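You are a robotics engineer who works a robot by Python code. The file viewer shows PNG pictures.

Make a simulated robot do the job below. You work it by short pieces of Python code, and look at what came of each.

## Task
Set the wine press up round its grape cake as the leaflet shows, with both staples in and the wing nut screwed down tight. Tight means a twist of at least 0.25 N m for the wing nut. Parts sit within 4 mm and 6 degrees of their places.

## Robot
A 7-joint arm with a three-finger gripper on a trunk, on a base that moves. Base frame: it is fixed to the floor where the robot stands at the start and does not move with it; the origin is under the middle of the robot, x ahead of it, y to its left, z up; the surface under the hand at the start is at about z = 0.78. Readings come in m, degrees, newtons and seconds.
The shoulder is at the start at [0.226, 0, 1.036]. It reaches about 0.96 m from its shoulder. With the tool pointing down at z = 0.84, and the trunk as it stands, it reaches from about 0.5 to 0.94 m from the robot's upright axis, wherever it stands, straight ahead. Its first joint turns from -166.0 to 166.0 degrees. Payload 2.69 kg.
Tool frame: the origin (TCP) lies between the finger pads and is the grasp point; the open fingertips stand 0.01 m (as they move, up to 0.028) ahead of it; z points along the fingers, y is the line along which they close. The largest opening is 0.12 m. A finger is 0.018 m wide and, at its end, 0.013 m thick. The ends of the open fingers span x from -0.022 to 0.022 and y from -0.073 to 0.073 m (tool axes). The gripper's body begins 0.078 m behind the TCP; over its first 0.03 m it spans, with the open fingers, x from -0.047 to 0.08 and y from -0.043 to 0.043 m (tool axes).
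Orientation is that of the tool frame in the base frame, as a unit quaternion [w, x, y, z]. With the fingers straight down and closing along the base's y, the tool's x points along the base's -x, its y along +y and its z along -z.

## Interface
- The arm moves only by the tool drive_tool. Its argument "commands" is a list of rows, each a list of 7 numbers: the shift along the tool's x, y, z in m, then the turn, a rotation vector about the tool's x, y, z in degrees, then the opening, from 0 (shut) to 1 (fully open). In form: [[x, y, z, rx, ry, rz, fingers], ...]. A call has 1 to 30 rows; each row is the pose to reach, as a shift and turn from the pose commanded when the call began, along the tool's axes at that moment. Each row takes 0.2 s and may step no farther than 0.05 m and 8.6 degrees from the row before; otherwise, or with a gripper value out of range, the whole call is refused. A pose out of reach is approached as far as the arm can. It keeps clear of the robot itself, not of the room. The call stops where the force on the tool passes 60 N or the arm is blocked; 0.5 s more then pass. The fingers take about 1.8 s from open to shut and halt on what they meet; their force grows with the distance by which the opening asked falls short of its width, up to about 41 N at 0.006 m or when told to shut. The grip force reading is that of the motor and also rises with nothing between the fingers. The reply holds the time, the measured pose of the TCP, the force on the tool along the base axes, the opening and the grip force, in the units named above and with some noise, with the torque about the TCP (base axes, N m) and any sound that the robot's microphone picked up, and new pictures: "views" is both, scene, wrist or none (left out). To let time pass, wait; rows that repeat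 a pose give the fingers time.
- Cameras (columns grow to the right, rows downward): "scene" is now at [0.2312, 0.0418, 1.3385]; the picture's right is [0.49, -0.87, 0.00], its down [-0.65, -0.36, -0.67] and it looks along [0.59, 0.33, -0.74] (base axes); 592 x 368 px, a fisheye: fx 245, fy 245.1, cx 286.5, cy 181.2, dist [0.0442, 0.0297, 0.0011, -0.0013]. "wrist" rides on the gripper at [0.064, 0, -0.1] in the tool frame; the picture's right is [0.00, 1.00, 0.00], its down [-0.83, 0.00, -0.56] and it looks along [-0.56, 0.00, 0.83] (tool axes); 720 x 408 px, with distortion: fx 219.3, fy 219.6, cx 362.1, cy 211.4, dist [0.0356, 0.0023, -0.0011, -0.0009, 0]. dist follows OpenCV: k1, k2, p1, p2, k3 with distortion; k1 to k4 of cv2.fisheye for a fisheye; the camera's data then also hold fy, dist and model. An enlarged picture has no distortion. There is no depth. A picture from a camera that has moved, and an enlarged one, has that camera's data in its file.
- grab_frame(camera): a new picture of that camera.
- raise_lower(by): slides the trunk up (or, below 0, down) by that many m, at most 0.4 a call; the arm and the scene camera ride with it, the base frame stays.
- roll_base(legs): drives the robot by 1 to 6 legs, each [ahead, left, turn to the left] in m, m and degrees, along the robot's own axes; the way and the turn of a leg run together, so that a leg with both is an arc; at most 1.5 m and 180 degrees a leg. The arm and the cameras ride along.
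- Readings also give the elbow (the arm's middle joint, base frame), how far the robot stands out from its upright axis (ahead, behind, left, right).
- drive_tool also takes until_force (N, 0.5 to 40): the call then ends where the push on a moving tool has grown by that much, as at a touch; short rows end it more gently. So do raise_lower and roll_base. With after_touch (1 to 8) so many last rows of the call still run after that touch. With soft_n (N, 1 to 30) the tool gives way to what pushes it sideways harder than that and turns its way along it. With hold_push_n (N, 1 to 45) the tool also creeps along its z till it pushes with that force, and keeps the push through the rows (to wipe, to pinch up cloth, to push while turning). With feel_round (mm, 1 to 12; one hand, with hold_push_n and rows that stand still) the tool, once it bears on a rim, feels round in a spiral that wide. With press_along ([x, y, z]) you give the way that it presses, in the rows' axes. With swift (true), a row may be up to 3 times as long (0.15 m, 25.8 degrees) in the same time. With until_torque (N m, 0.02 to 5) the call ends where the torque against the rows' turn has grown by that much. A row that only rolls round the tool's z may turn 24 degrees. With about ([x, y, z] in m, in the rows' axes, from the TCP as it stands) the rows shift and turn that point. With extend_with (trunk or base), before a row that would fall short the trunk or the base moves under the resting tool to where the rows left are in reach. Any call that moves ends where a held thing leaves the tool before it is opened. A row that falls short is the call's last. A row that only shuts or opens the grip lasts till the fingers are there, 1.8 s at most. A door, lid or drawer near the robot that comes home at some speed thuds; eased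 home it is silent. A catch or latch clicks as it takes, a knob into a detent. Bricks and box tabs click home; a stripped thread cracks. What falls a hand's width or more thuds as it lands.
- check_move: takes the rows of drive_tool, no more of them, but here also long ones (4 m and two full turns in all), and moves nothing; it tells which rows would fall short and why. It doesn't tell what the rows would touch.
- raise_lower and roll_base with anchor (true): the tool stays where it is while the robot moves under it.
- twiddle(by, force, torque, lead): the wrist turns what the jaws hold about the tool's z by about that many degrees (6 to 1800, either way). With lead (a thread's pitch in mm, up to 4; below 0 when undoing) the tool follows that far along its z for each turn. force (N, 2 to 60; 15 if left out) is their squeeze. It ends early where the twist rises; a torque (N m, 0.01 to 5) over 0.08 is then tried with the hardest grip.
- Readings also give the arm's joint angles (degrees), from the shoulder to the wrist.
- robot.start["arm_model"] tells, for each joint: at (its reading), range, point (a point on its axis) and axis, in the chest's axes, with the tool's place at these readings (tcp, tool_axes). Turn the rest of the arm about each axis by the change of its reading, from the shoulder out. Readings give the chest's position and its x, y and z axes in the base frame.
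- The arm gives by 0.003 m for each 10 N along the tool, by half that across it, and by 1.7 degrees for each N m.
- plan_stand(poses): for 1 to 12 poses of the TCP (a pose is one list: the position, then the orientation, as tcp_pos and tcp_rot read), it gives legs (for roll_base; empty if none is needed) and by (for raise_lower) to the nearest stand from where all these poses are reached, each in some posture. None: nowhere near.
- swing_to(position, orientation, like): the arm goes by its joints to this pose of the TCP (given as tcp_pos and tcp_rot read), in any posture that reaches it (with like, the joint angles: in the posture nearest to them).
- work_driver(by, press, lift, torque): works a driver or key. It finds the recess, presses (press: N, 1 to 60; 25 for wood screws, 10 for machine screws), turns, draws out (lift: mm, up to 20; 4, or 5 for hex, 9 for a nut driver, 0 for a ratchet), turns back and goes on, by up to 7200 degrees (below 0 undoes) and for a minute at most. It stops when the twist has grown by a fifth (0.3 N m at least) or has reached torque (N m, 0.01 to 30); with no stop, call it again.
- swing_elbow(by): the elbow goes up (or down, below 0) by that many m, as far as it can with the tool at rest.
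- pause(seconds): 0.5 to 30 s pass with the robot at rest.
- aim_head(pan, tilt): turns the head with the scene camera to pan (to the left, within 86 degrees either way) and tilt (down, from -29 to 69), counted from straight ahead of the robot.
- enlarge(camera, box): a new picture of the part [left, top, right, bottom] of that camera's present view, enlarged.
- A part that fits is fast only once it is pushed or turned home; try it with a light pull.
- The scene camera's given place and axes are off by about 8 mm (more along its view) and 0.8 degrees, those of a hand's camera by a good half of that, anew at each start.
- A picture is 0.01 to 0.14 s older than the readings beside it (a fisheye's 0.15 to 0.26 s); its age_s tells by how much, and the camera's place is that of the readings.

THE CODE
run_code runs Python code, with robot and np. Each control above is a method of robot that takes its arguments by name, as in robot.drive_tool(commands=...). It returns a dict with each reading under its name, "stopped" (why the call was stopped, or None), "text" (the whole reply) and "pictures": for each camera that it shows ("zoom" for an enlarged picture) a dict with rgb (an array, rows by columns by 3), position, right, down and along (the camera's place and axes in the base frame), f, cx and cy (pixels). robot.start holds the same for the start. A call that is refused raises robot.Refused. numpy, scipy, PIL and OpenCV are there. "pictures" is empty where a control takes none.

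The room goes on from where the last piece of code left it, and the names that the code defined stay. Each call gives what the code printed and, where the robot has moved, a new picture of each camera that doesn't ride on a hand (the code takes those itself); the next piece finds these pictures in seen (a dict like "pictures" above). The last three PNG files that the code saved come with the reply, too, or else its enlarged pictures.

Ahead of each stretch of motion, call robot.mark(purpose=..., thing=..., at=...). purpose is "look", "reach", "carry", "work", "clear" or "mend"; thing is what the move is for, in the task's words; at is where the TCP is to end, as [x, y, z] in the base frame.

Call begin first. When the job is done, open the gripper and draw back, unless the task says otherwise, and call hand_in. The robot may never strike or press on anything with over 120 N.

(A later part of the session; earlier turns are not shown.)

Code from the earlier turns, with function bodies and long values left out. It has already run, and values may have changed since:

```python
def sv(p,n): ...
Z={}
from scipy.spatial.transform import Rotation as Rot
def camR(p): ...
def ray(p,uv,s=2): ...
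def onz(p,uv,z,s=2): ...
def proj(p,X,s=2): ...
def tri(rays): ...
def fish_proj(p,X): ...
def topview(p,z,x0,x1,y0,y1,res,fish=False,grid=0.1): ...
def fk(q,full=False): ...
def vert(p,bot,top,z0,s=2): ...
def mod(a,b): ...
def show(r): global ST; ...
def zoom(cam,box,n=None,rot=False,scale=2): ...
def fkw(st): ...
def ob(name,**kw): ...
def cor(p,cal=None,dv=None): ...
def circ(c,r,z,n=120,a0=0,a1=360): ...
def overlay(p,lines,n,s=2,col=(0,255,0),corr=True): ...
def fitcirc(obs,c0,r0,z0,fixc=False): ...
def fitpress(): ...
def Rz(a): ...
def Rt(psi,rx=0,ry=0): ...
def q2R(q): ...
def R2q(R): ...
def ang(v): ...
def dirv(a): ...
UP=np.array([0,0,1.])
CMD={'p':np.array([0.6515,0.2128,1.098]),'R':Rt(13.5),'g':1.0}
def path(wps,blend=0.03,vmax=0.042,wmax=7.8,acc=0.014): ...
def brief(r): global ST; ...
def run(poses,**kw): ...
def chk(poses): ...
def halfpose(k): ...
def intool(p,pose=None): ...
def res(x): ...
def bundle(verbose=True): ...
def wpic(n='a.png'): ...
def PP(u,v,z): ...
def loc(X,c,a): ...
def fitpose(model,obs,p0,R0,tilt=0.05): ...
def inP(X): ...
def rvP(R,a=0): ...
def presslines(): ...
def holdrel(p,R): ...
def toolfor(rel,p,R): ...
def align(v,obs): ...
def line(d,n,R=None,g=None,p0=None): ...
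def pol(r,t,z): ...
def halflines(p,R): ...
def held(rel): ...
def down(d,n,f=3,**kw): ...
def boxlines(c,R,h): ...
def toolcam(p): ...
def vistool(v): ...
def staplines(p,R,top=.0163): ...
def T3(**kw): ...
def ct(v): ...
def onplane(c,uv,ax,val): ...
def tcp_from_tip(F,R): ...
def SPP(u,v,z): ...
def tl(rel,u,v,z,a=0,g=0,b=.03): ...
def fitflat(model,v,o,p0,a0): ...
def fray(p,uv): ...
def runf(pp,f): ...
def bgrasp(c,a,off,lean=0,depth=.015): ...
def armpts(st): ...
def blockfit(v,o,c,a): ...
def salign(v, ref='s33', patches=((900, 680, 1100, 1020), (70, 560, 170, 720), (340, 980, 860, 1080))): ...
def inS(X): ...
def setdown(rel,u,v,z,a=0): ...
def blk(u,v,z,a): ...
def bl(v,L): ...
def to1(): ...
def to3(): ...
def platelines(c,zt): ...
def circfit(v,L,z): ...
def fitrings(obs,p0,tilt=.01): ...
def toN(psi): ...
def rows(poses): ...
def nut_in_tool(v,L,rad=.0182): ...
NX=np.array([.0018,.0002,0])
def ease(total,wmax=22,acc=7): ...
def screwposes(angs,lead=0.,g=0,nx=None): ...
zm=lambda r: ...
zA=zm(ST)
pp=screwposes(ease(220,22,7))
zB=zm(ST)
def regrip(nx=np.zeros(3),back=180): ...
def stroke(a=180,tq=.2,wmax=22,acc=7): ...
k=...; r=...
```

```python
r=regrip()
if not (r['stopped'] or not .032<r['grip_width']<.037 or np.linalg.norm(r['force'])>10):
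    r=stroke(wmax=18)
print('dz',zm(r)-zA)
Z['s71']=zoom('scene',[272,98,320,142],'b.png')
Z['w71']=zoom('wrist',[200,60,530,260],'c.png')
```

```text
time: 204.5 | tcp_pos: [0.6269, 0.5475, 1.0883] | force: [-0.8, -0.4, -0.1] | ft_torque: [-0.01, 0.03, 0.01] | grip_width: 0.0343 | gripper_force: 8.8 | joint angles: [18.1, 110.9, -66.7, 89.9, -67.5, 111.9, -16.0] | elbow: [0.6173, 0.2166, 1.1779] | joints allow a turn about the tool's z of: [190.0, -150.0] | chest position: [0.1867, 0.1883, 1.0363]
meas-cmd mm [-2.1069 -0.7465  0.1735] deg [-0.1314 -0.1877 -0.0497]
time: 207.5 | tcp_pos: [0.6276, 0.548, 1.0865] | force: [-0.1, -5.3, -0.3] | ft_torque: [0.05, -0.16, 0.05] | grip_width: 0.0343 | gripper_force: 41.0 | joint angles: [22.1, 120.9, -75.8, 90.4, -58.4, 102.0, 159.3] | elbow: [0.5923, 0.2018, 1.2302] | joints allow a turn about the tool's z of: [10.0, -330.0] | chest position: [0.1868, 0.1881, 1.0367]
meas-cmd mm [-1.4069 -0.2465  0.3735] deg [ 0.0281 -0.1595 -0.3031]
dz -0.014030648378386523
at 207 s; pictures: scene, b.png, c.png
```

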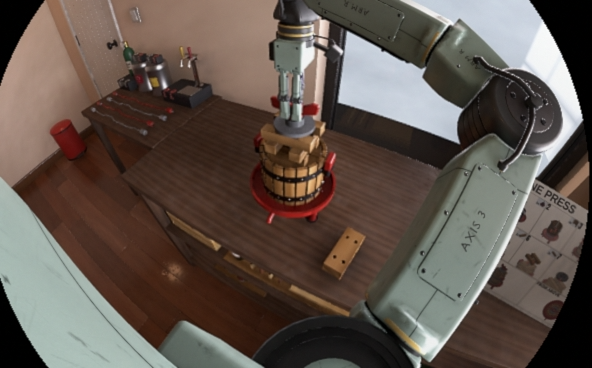

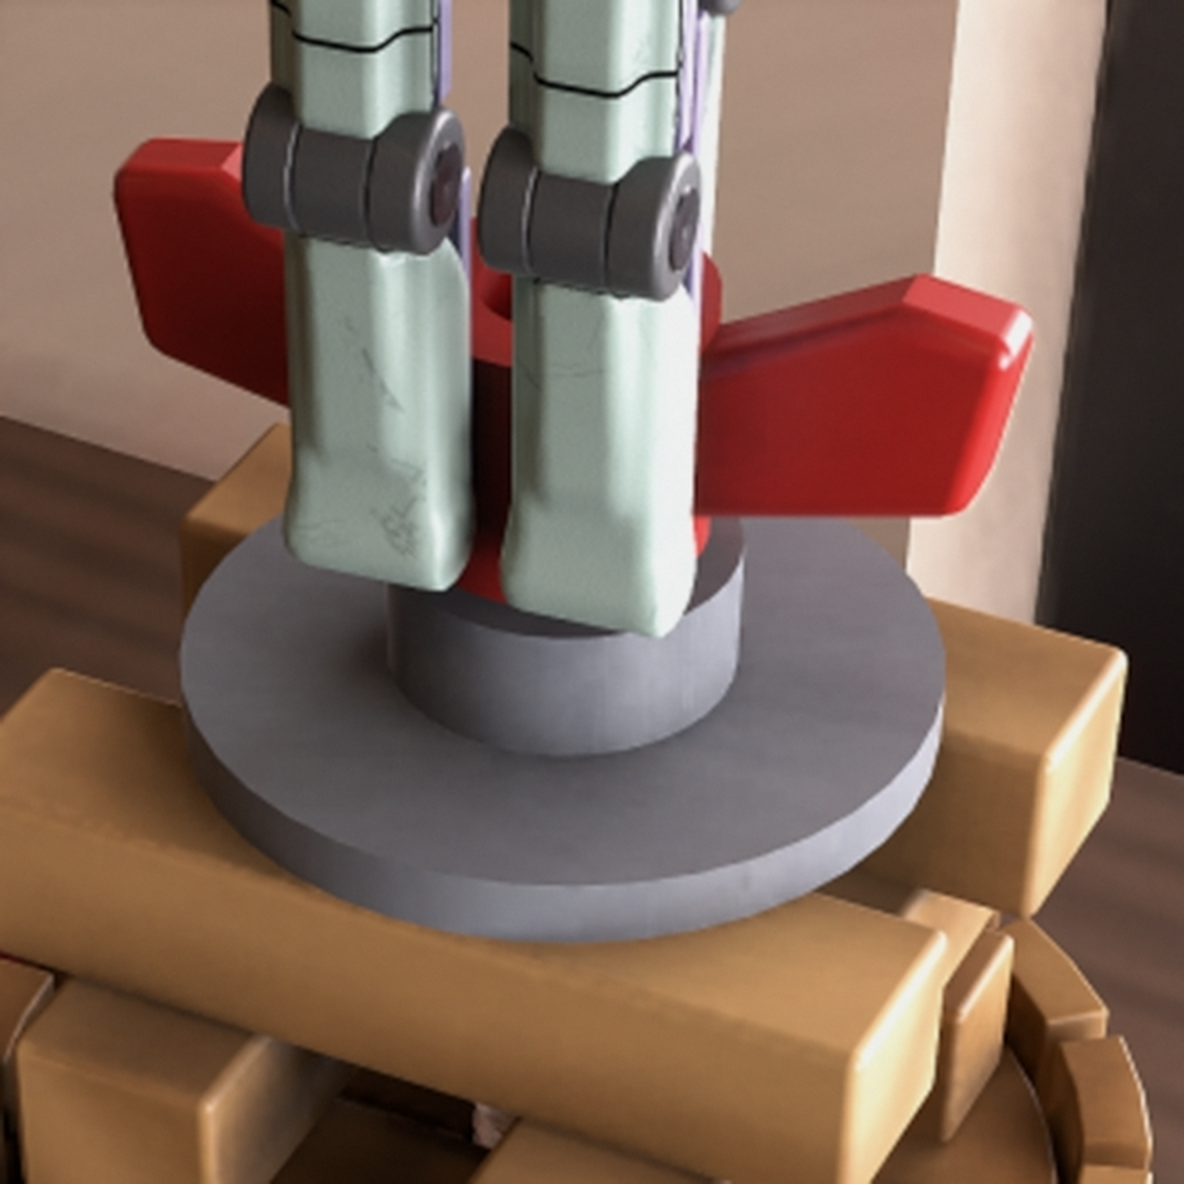

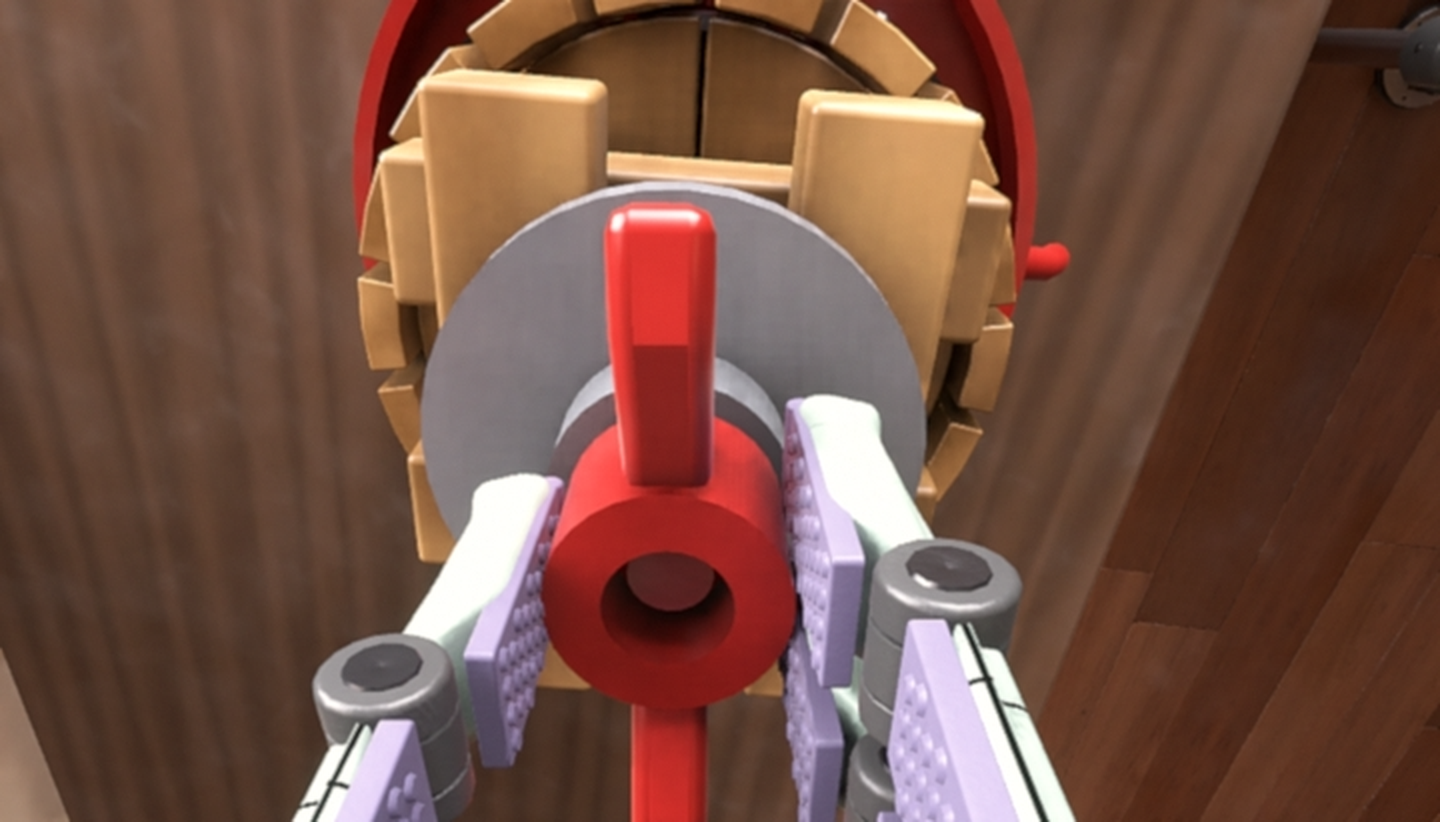

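```python
r=regrip(CMD['R'].T@np.array([0,-.0003,0]))
if not (r['stopped'] or not .032<r['grip_width']<.037 or np.linalg.norm(r['force'])>10):
    PC=CMD['p'].copy();RC=CMD['R'].copy()
    r=stroke(140,tq=.15,wmax=5,acc=4)
print('dz',zm(r)-zA, 'turned',np.degrees(Rot.from_matrix(RC.T@q2R(r['tcp_rot'])).as_rotvec()))
Z['s72']=zoom('scene',[272,98,320,142],'b.png')
Z['w72']=zoom('wrist',[200,60,530,260],'c.png')
```

```text
time: 211.8 | tcp_pos: [0.6272, 0.5489, 1.086] | force: [-0.6, -0.2, -0.1] | ft_torque: [0.09, -0.09, -0.04] | grip_width: 0.0343 | gripper_force: 10.5 | joint angles: [18.6, 112.0, -67.8, 90.3, -66.7, 110.6, -16.3] | elbow: [0.6164, 0.2124, 1.1802] | joints allow a turn about the tool's z of: [190.0, -150.0] | chest position: [0.1869, 0.1884, 1.0362]
meas-cmd mm [-1.8069  0.9535 -0.1265] deg [-0.1314 -0.1877 -0.0497]
time: 217.9 | tcp_pos: [0.629, 0.548, 1.0853] | force: [4.0, 1.2, 0.0] | ft_torque: [-0.11, 0.01, 0.02] | grip_width: 0.0343 | gripper_force: 40.6 | joint angles: [21.7, 119.5, -74.8, 90.6, -59.9, 103.2, 119.7] | elbow: [0.5963, 0.2009, 1.2224] | joints allow a turn about the tool's z of: [50.0, -290.0] | chest position: [0.1879, 0.1902, 1.0368]
meas-cmd mm [-0.0069  0.0535  0.7291] deg [-0.3104 -0.2728  0.0929]
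dz -0.015594749007591613 turned [ -0.5369   0.0123 139.9064]
at 218 s; pictures: scene, b.png, c.png
```

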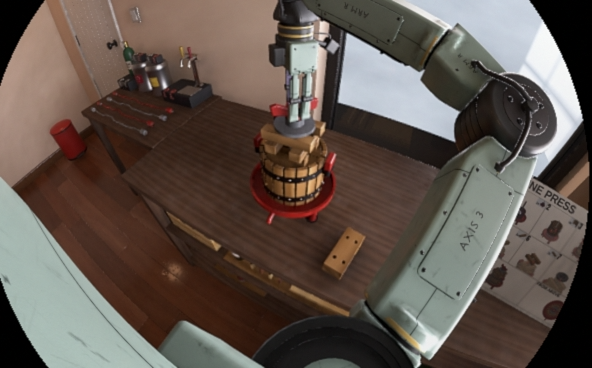

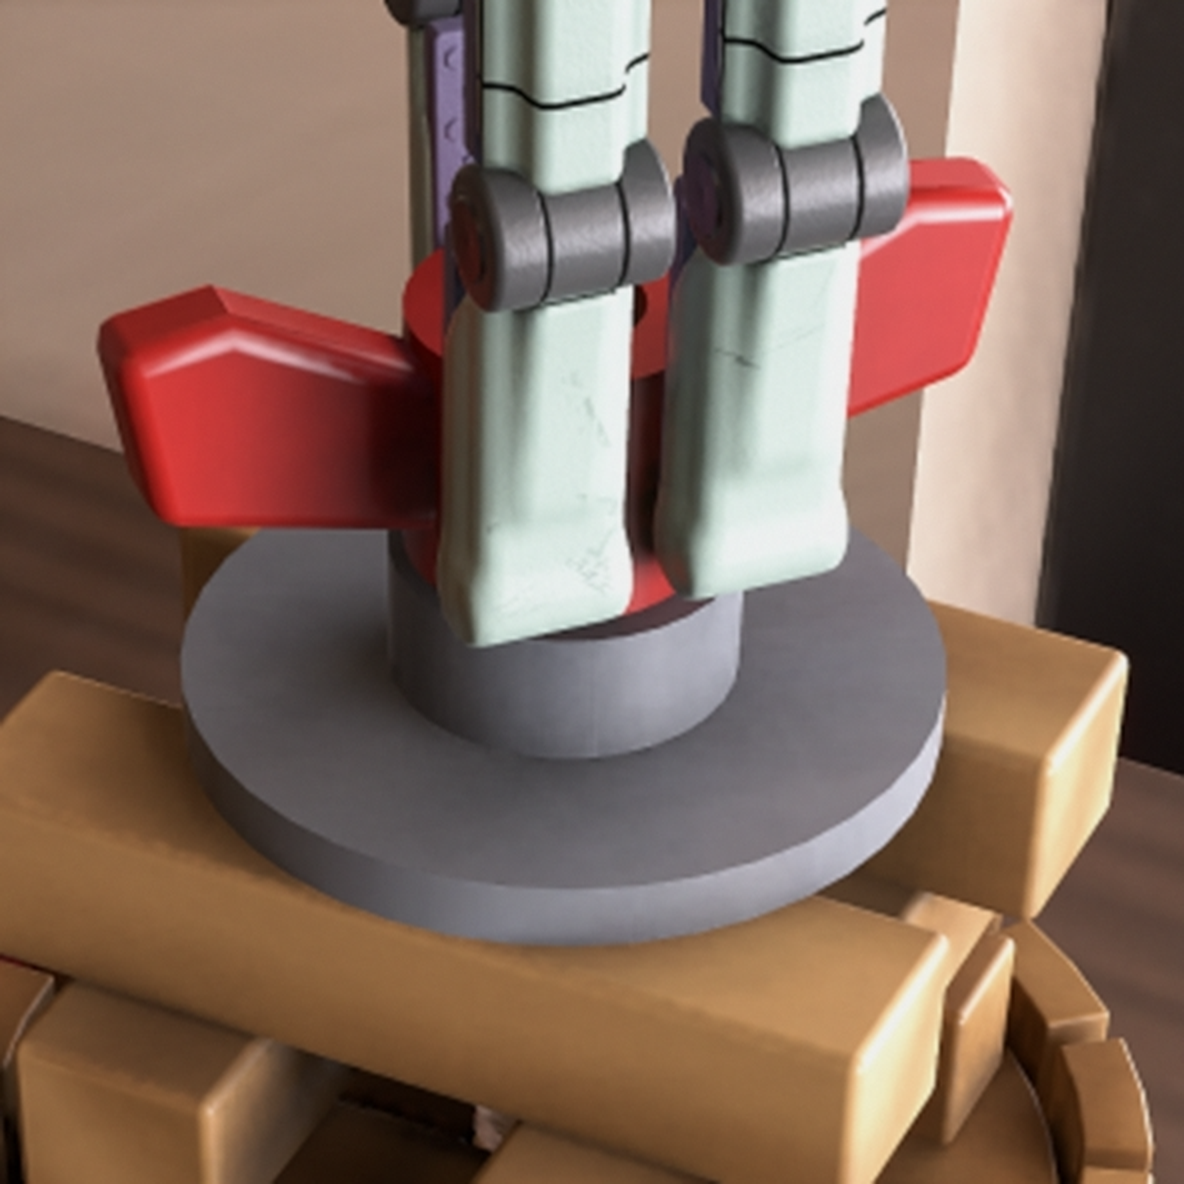

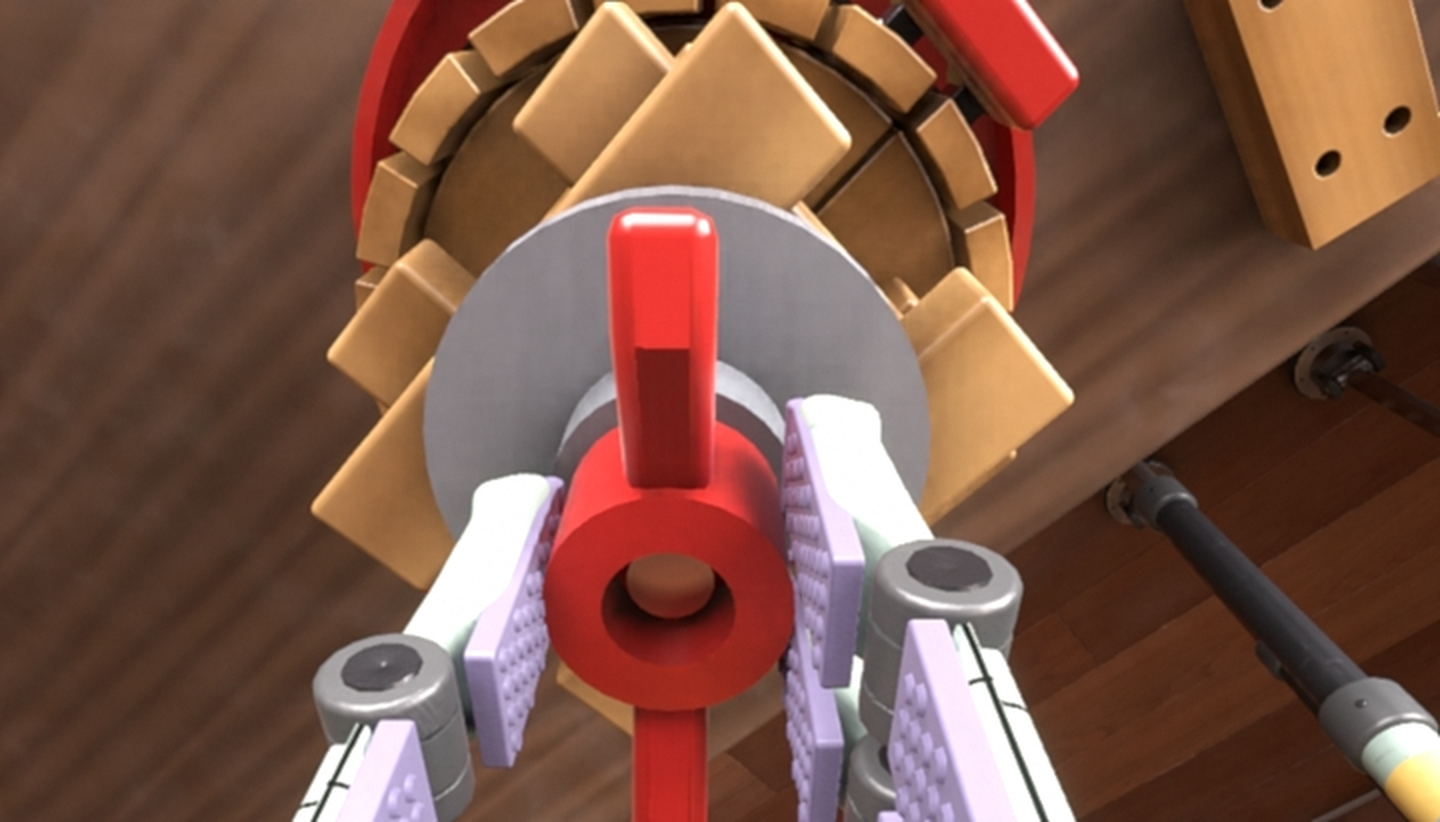

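```python
r=stroke(44,tq=.15,wmax=4,acc=4)
print('dz',zm(r)-zA, 'turned',np.degrees(Rot.from_matrix(RC.T@q2R(r['tcp_rot'])).as_rotvec()))
Z['s73']=zoom('scene',[272,98,320,142],'b.png')
Z['w73']=zoom('wrist',[200,60,530,260],'c.png')
```

```text
time: 220.7 | tcp_pos: [0.6286, 0.5477, 1.0848] | force: [-0.1, -0.7, 0.7] | ft_torque: [-0.17, 0.17, 0.03] | grip_width: 0.0343 | gripper_force: 40.6 | joint angles: [22.5, 122.0, -77.1, 90.6, -57.3, 101.0, 162.5] | elbow: [0.5899, 0.1982, 1.2346] | joints allow a turn about the tool's z of: [10.0, -340.0] | chest position: [0.1878, 0.1903, 1.0368]
meas-cmd mm [-0.4069 -0.2465  0.718 ] deg [-0.3898 -0.1366 -0.1522]
dz -0.01619317982983759 turned [   0.6341   -0.0145 -175.8466]
at 221 s; pictures: scene, b.png, c.png
```

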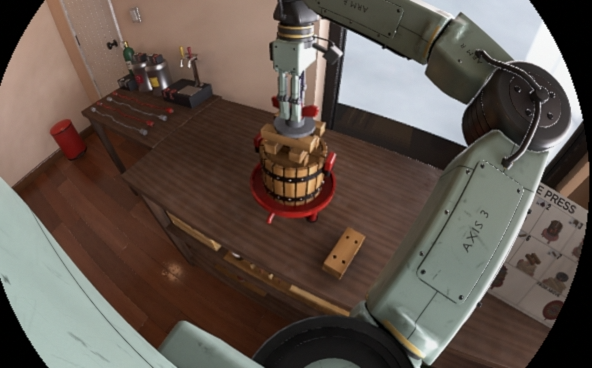

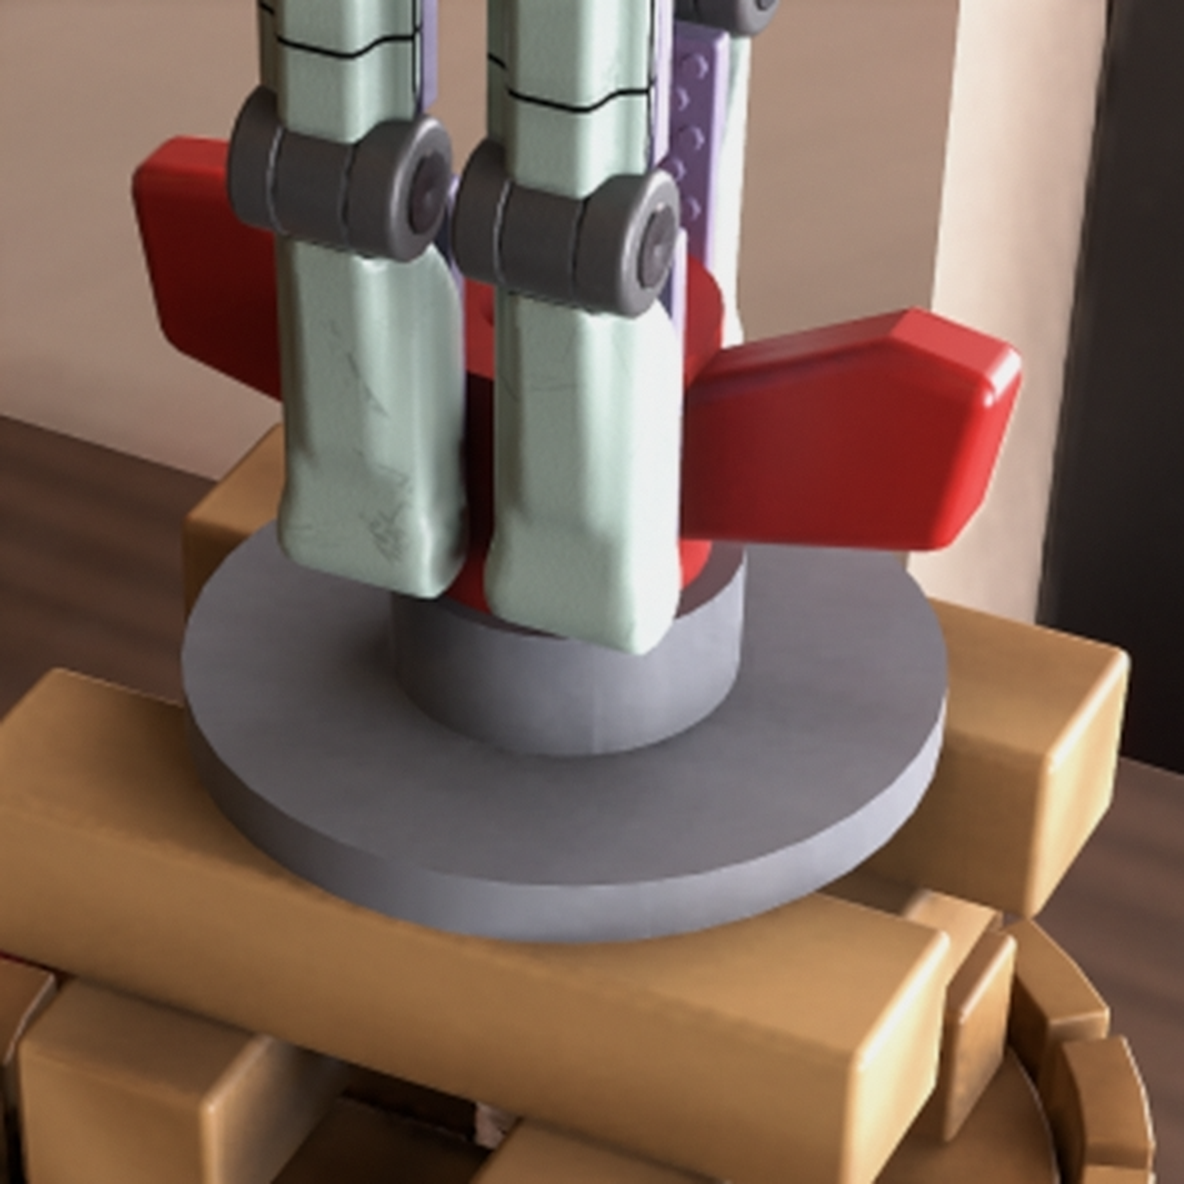

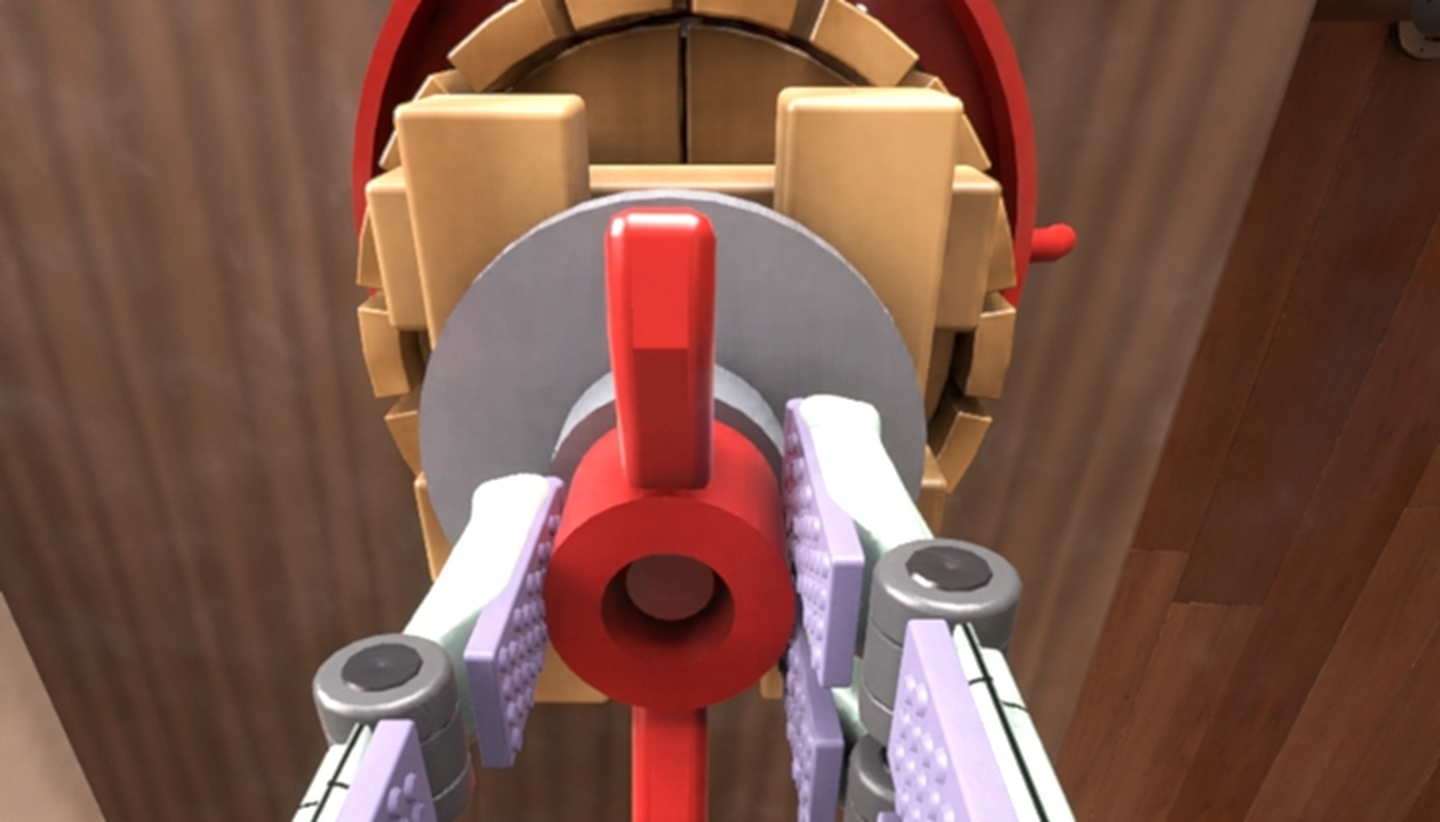

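```python
r=regrip()
if not (r['stopped'] or not .032<r['grip_width']<.037 or np.linalg.norm(r['force'])>10):
    PC=CMD['p'].copy();RC=CMD['R'].copy()
    r=stroke(140,tq=.2,wmax=5,acc=3)
print('dz',zm(r)-zA, 'turned',np.degrees(Rot.from_matrix(RC.T@q2R(r['tcp_rot'])).as_rotvec()))
print(r['text'])
Z['s74']=zoom('scene',[272,98,320,142],'b.png')
Z['w74']=zoom('wrist',[200,60,530,260],'c.png')
```

```text
time: 224.6 | tcp_pos: [0.6273, 0.5477, 1.0846] | force: [0.1, 0.2, 0.0] | ft_torque: [-0.01, 0.02, -0.06] | grip_width: 0.0343 | gripper_force: 11.3 | joint angles: [18.7, 110.9, -67.3, 90.9, -67.4, 110.8, -12.0] | elbow: [0.6188, 0.2152, 1.1786] | joints allow a turn about the tool's z of: [190.0, -160.0] | chest position: [0.1878, 0.1902, 1.0372]
meas-cmd mm [-1.7069 -0.2465  0.518 ] deg [ 0.0226 -0.1605 -0.0608]
time: 227.4 | tcp_pos: [0.6272, 0.5478, 1.0841] | force: [-0.6, -0.5, 0.5] | ft_torque: [0.04, 0.04, -0.2] | grip_width: 0.0343 | gripper_force: 41.4 | joint angles: [21.0, 116.9, -72.7, 90.8, -62.0, 105.1, 32.3] | elbow: [0.6032, 0.2018, 1.2062] | joints allow a turn about the tool's z of: [140.0, -200.0] | chest position: [0.1878, 0.1902, 1.0372] | stopped in row 12: the torque grew by the amount asked; the commanded pose is now the measured one
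STOPPED stopped in row 12: the torque grew by the amount asked; the commanded pose is now the measured one
meas-cmd mm [0. 0. 0.] deg [0. 0. 0.]
dz -0.01674010135941062 turned [-0.071  -0.0942 47.1783]
time: 227.4
tcp_pos: [0.6272, 0.5478, 1.0841]
tcp_rot: [0.001, 0.871, 0.491, 0.0]
force: [-0.6, -0.5, 0.5]
ft_torque: [0.04, 0.04, -0.2]
grip_width: 0.0343
gripper_force: 41.4
joint angles: [21.0, 116.9, -72.7, 90.8, -62.0, 105.1, 32.3]
elbow: [0.6032, 0.2018, 1.2062]
joints allow a turn about the tool's z of: [140.0, -200.0]
trunk travel left (down, up): [-0.615, -0.002]
robot x, y, heading: [0.065, 0.1595, 13.3]
stands out: [0.706, 0.306, 0.318, 0.306]
chest position: [0.1878, 0.1902, 1.0372]
chest axes: [[0.9728, 0.2315, 0.0], [-0.2315, 0.9728, 0.0], [0.0, 0.0, 1.0]]
head pan, tilt: [29.1, 47.8]
stopped in row 12: the torque grew by the amount asked; the commanded pose is now the measured one
at 227 s; pictures: scene, b.png, c.png
```

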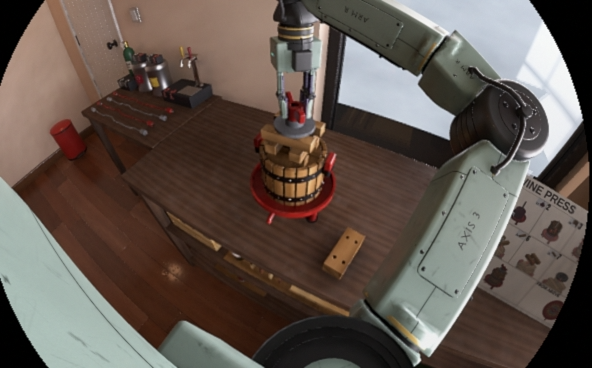

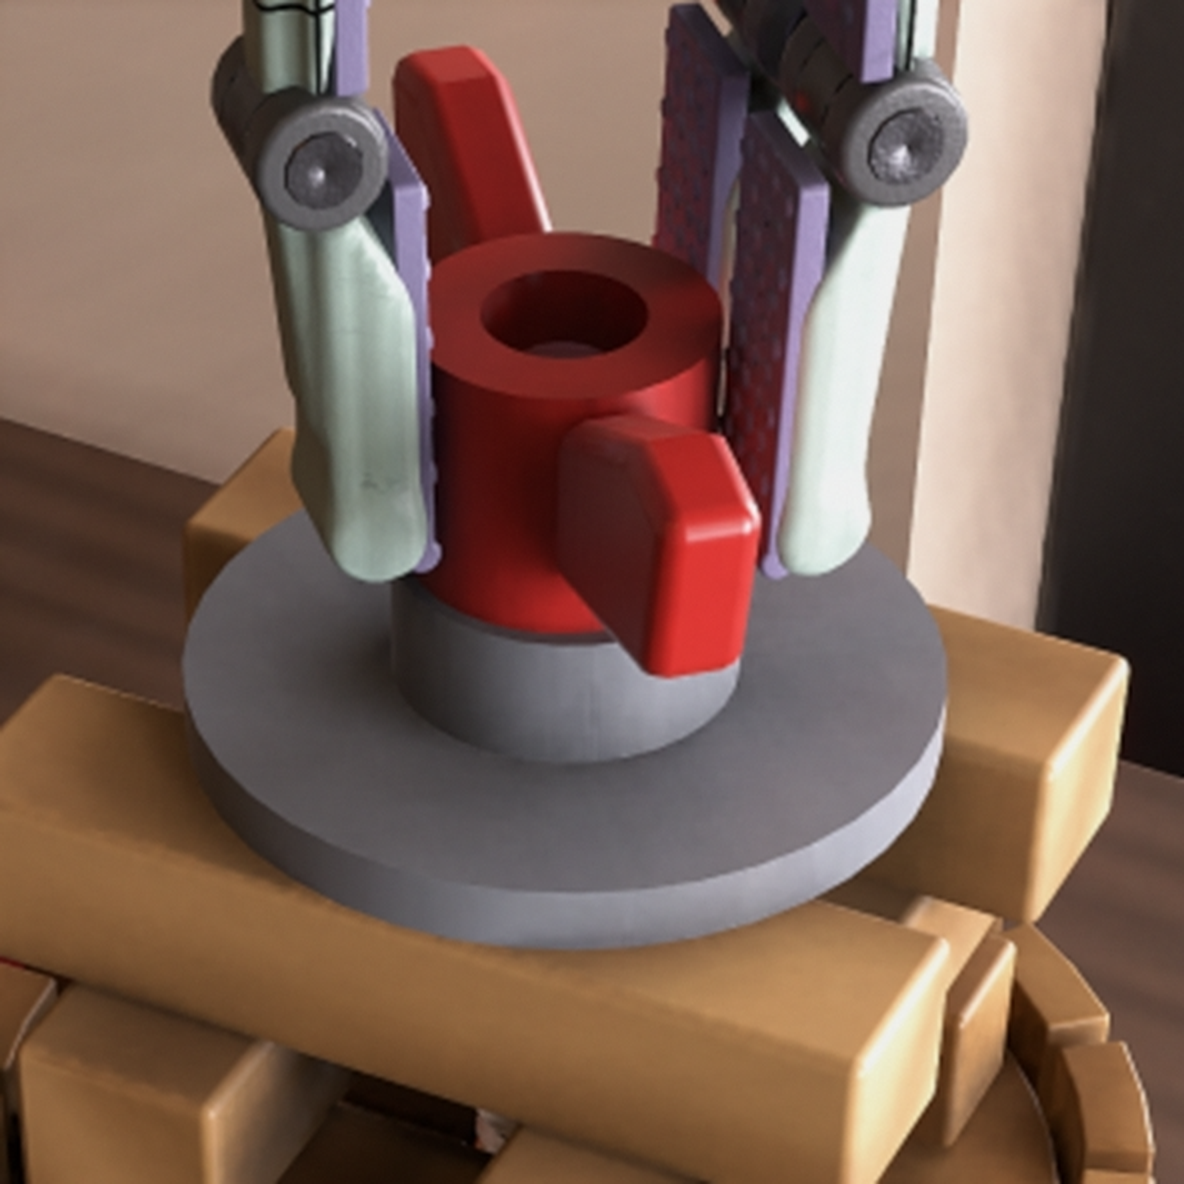

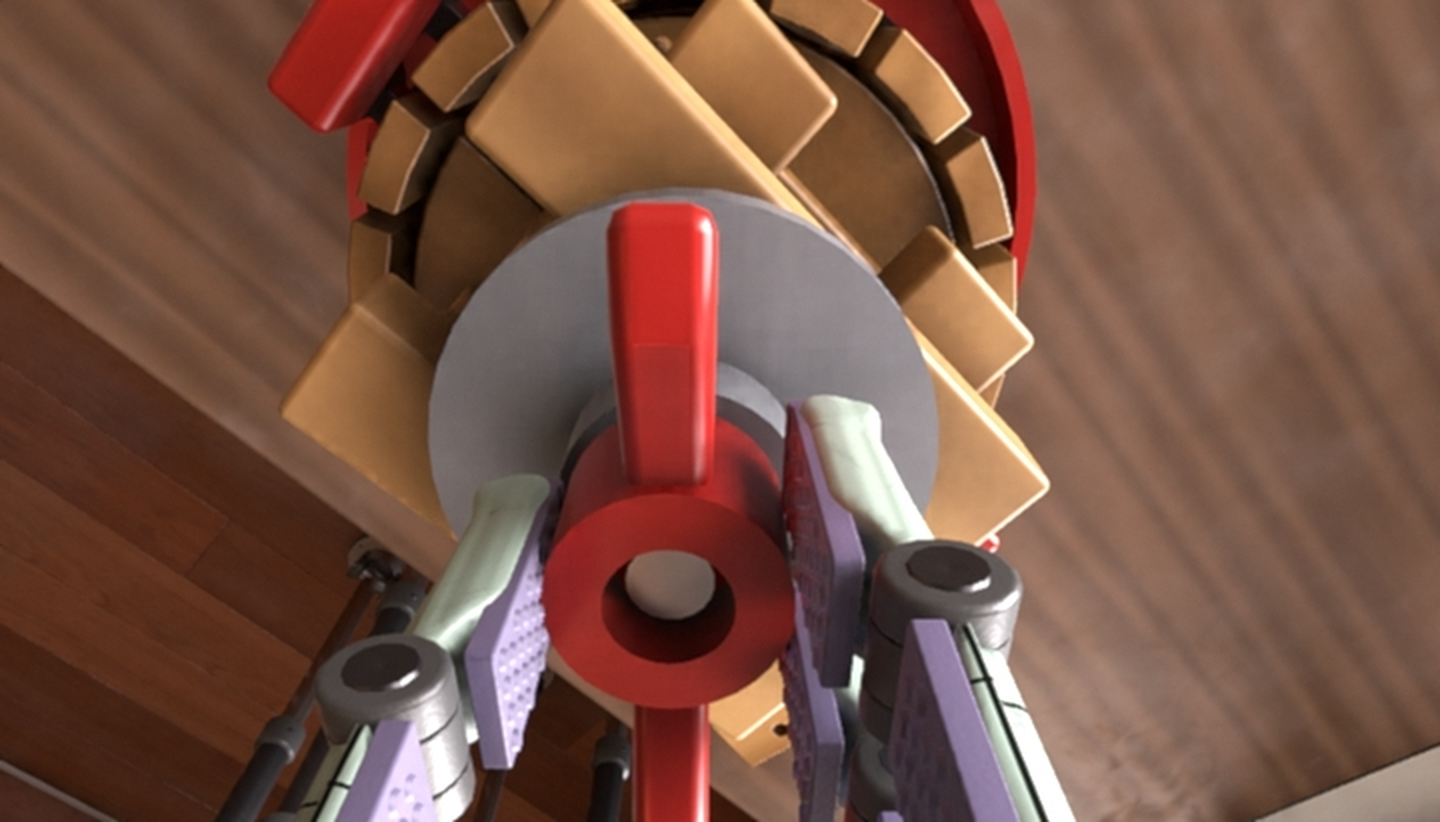

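```python
def tighten(a,n,tq):
    pp=screwposes(np.arange(1,n+1)*a/n,lead=.004,nx=np.zeros(3))
    robot.mark(purpose='work',thing='wing nut',at=pp[-1][0].tolist())
    r=run(pp,until_torque=tq)
    print('turned',np.degrees(Rot.from_matrix(RC.T@q2R(r['tcp_rot'])).as_rotvec()),'torque',r['ft_torque'])
    return r
r=tighten(6,5,.72)
print(r['text'])
Z['s75']=zoom('scene',[272,98,320,142],'b.png')
Z['w75']=zoom('wrist',[200,60,530,260],'c.png')
```

```text
time: 229.5 | tcp_pos: [0.6273, 0.5478, 1.0841] | force: [-1.9, 2.5, 0.2] | ft_torque: [-0.02, 0.0, 0.5] | grip_width: 0.0343 | gripper_force: 40.5 | joint angles: [21.3, 117.6, -73.3, 90.8, -61.3, 104.5, 36.8] | elbow: [0.603, 0.2052, 1.2151] | joints allow a turn about the tool's z of: [130.0, -210.0] | chest position: [0.1877, 0.1904, 1.0372]
meas-cmd mm [0.0999 0.0001 0.0667] deg [-0.1059 -0.0449  0.9234]
turned [-0.1428 -0.1895 52.2549] torque [-0.02, 0.0, 0.5]
time: 229.5
tcp_pos: [0.6273, 0.5478, 1.0841]
tcp_rot: [0.002, 0.892, 0.452, 0.0]
force: [-1.9, 2.5, 0.2]
ft_torque: [-0.02, 0.0, 0.5]
grip_width: 0.0343
gripper_force: 40.5
joint angles: [21.3, 117.6, -73.3, 90.8, -61.3, 104.5, 36.8]
elbow: [0.603, 0.2052, 1.2151]
joints allow a turn about the tool's z of: [130.0, -210.0]
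trunk travel left (down, up): [-0.615, -0.002]
robot x, y, heading: [0.065, 0.1595, 13.3]
stands out: [0.711, 0.306, 0.313, 0.306]
chest position: [0.1877, 0.1904, 1.0372]
chest axes: [[0.9728, 0.2317, -0.0001], [-0.2317, 0.9728, -0.0002], [0.0, 0.0002, 1.0]]
head pan, tilt: [29.1, 47.8]
at 229 s; pictures: scene, b.png, c.png
```

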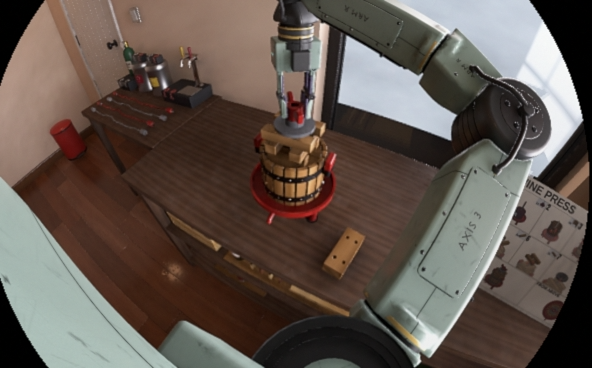

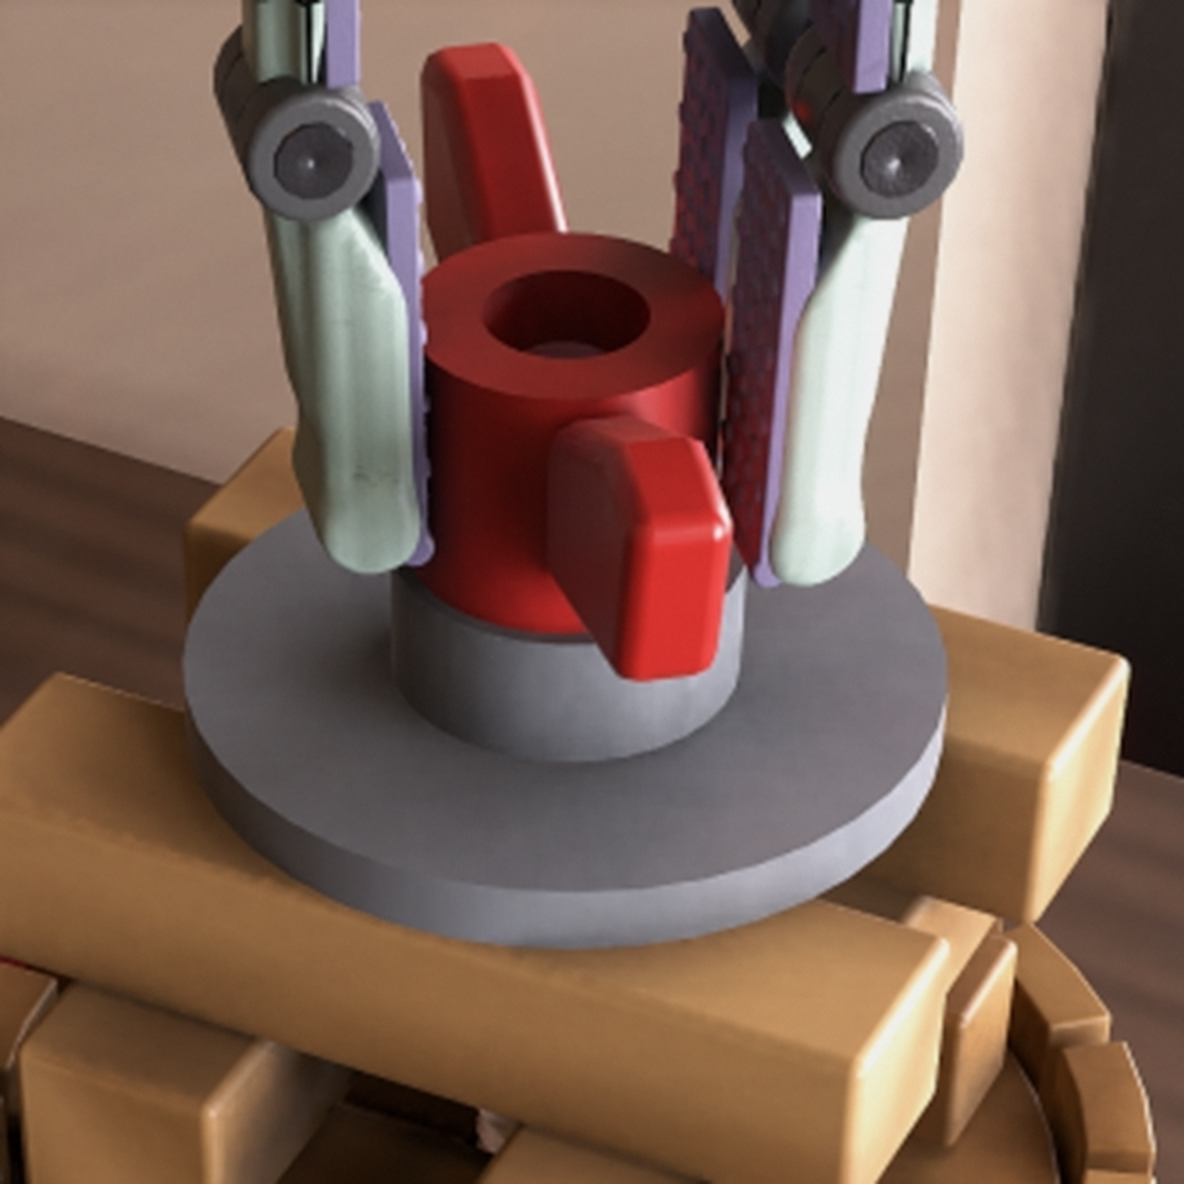

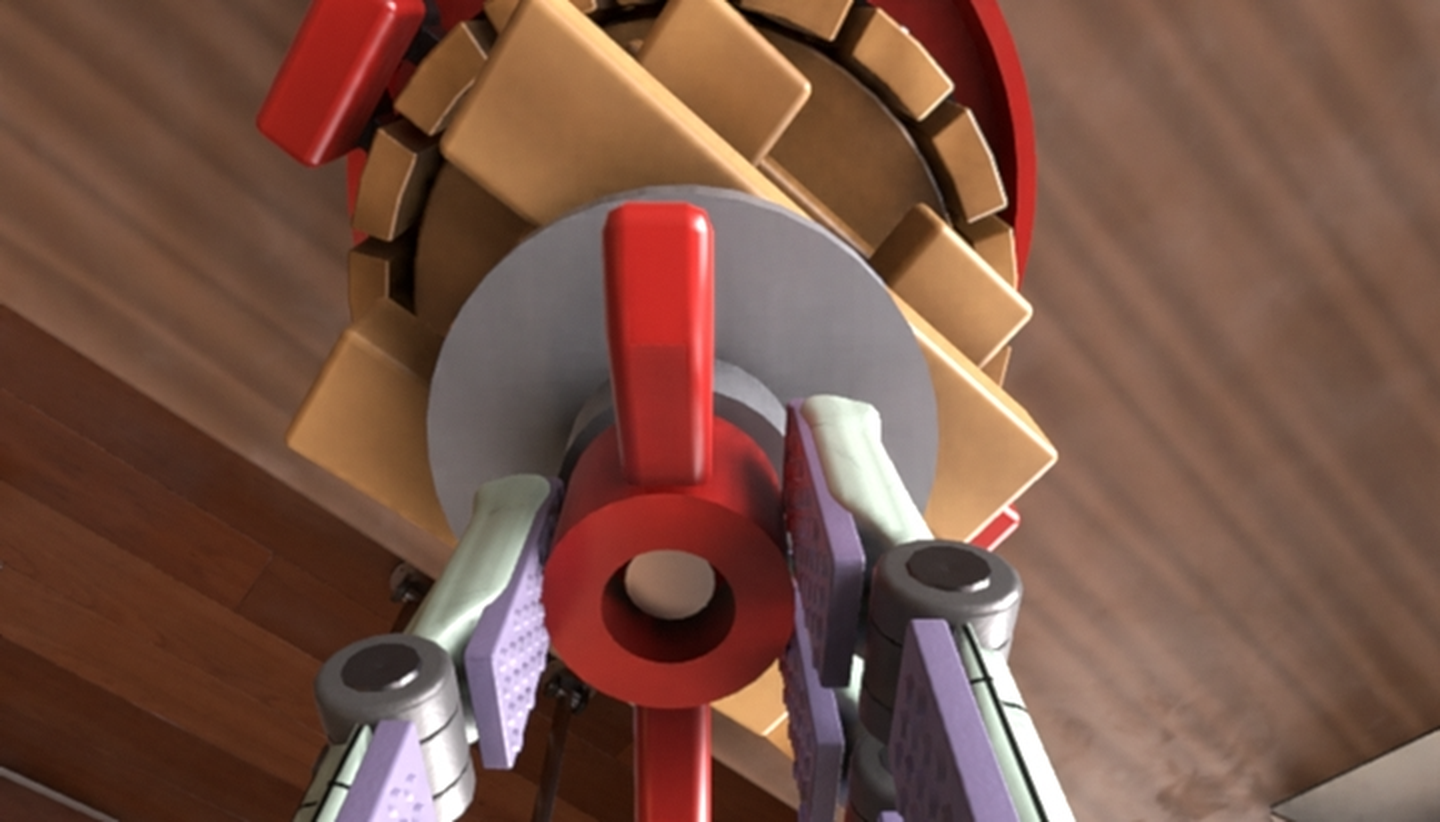

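```python
p0=CMD['p'].copy();R0=CMD['R'].copy()
pe=p0+np.array([.03,-.17,.085])
pp=path([(p0+UP*.075,R0,1,.025),(pe,R0,1)],vmax=.035,acc=.01)
pp=[(p0,R0,.5)]+[(p,R,1) for p,R,g in pp]
print(len(pp));print(chk(pp))
for p,R,g in pp: print(p-p0)
```

```text
12
12 rows; every row is in reach
None
[0. 0. 0.]
[0.     0.     0.0063]
[0.     0.     0.0215]
[0.     0.     0.0456]
[ 0.0013 -0.0072  0.0701]
[ 0.0058 -0.0327  0.0769]
[ 0.0112 -0.0635  0.0787]
[ 0.0166 -0.0943  0.0805]
[ 0.0221 -0.1251  0.0824]
[ 0.0263 -0.1489  0.0838]
[ 0.0289 -0.1638  0.0846]
[ 0.03  -0.17   0.085]
at 229 s; pictures: scene
```

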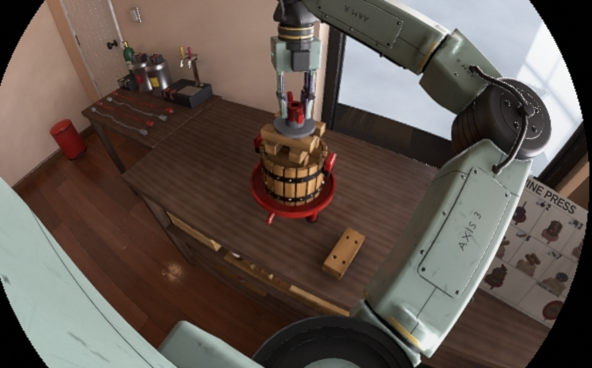

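```python
robot.mark(purpose='clear',thing='wing nut',at=pe.tolist())
r=run(pp)
Z['s76']=zoom('scene',[248,100,342,190],'a.png')
Z['s77']=zoom('scene',[228,80,362,232],'b.png')
Z['w77']=zoom('wrist',[0,0,720,408],'c.png')
Z['s78']=zoom('scene',[272,98,320,142])
```

```text
time: 233.5 | tcp_pos: [0.6592, 0.3781, 1.1694] | force: [0.7, -0.6, 1.0] | ft_torque: [0.02, -0.01, 0.01] | grip_width: 0.1197 | gripper_force: 0.1 | joint angles: [45.7, 120.1, -59.2, 92.2, -55.2, 115.2, 23.0] | elbow: [0.5514, 0.0757, 1.231] | joints allow a turn about the tool's z of: [150.0, -190.0] | chest position: [0.1878, 0.1902, 1.037]
meas-cmd mm [1.9999 0.3001 0.3667] deg [-0.1058 -0.0451  0.6672]
at 233 s; pictures: scene, a.png, b.png, c.png
```

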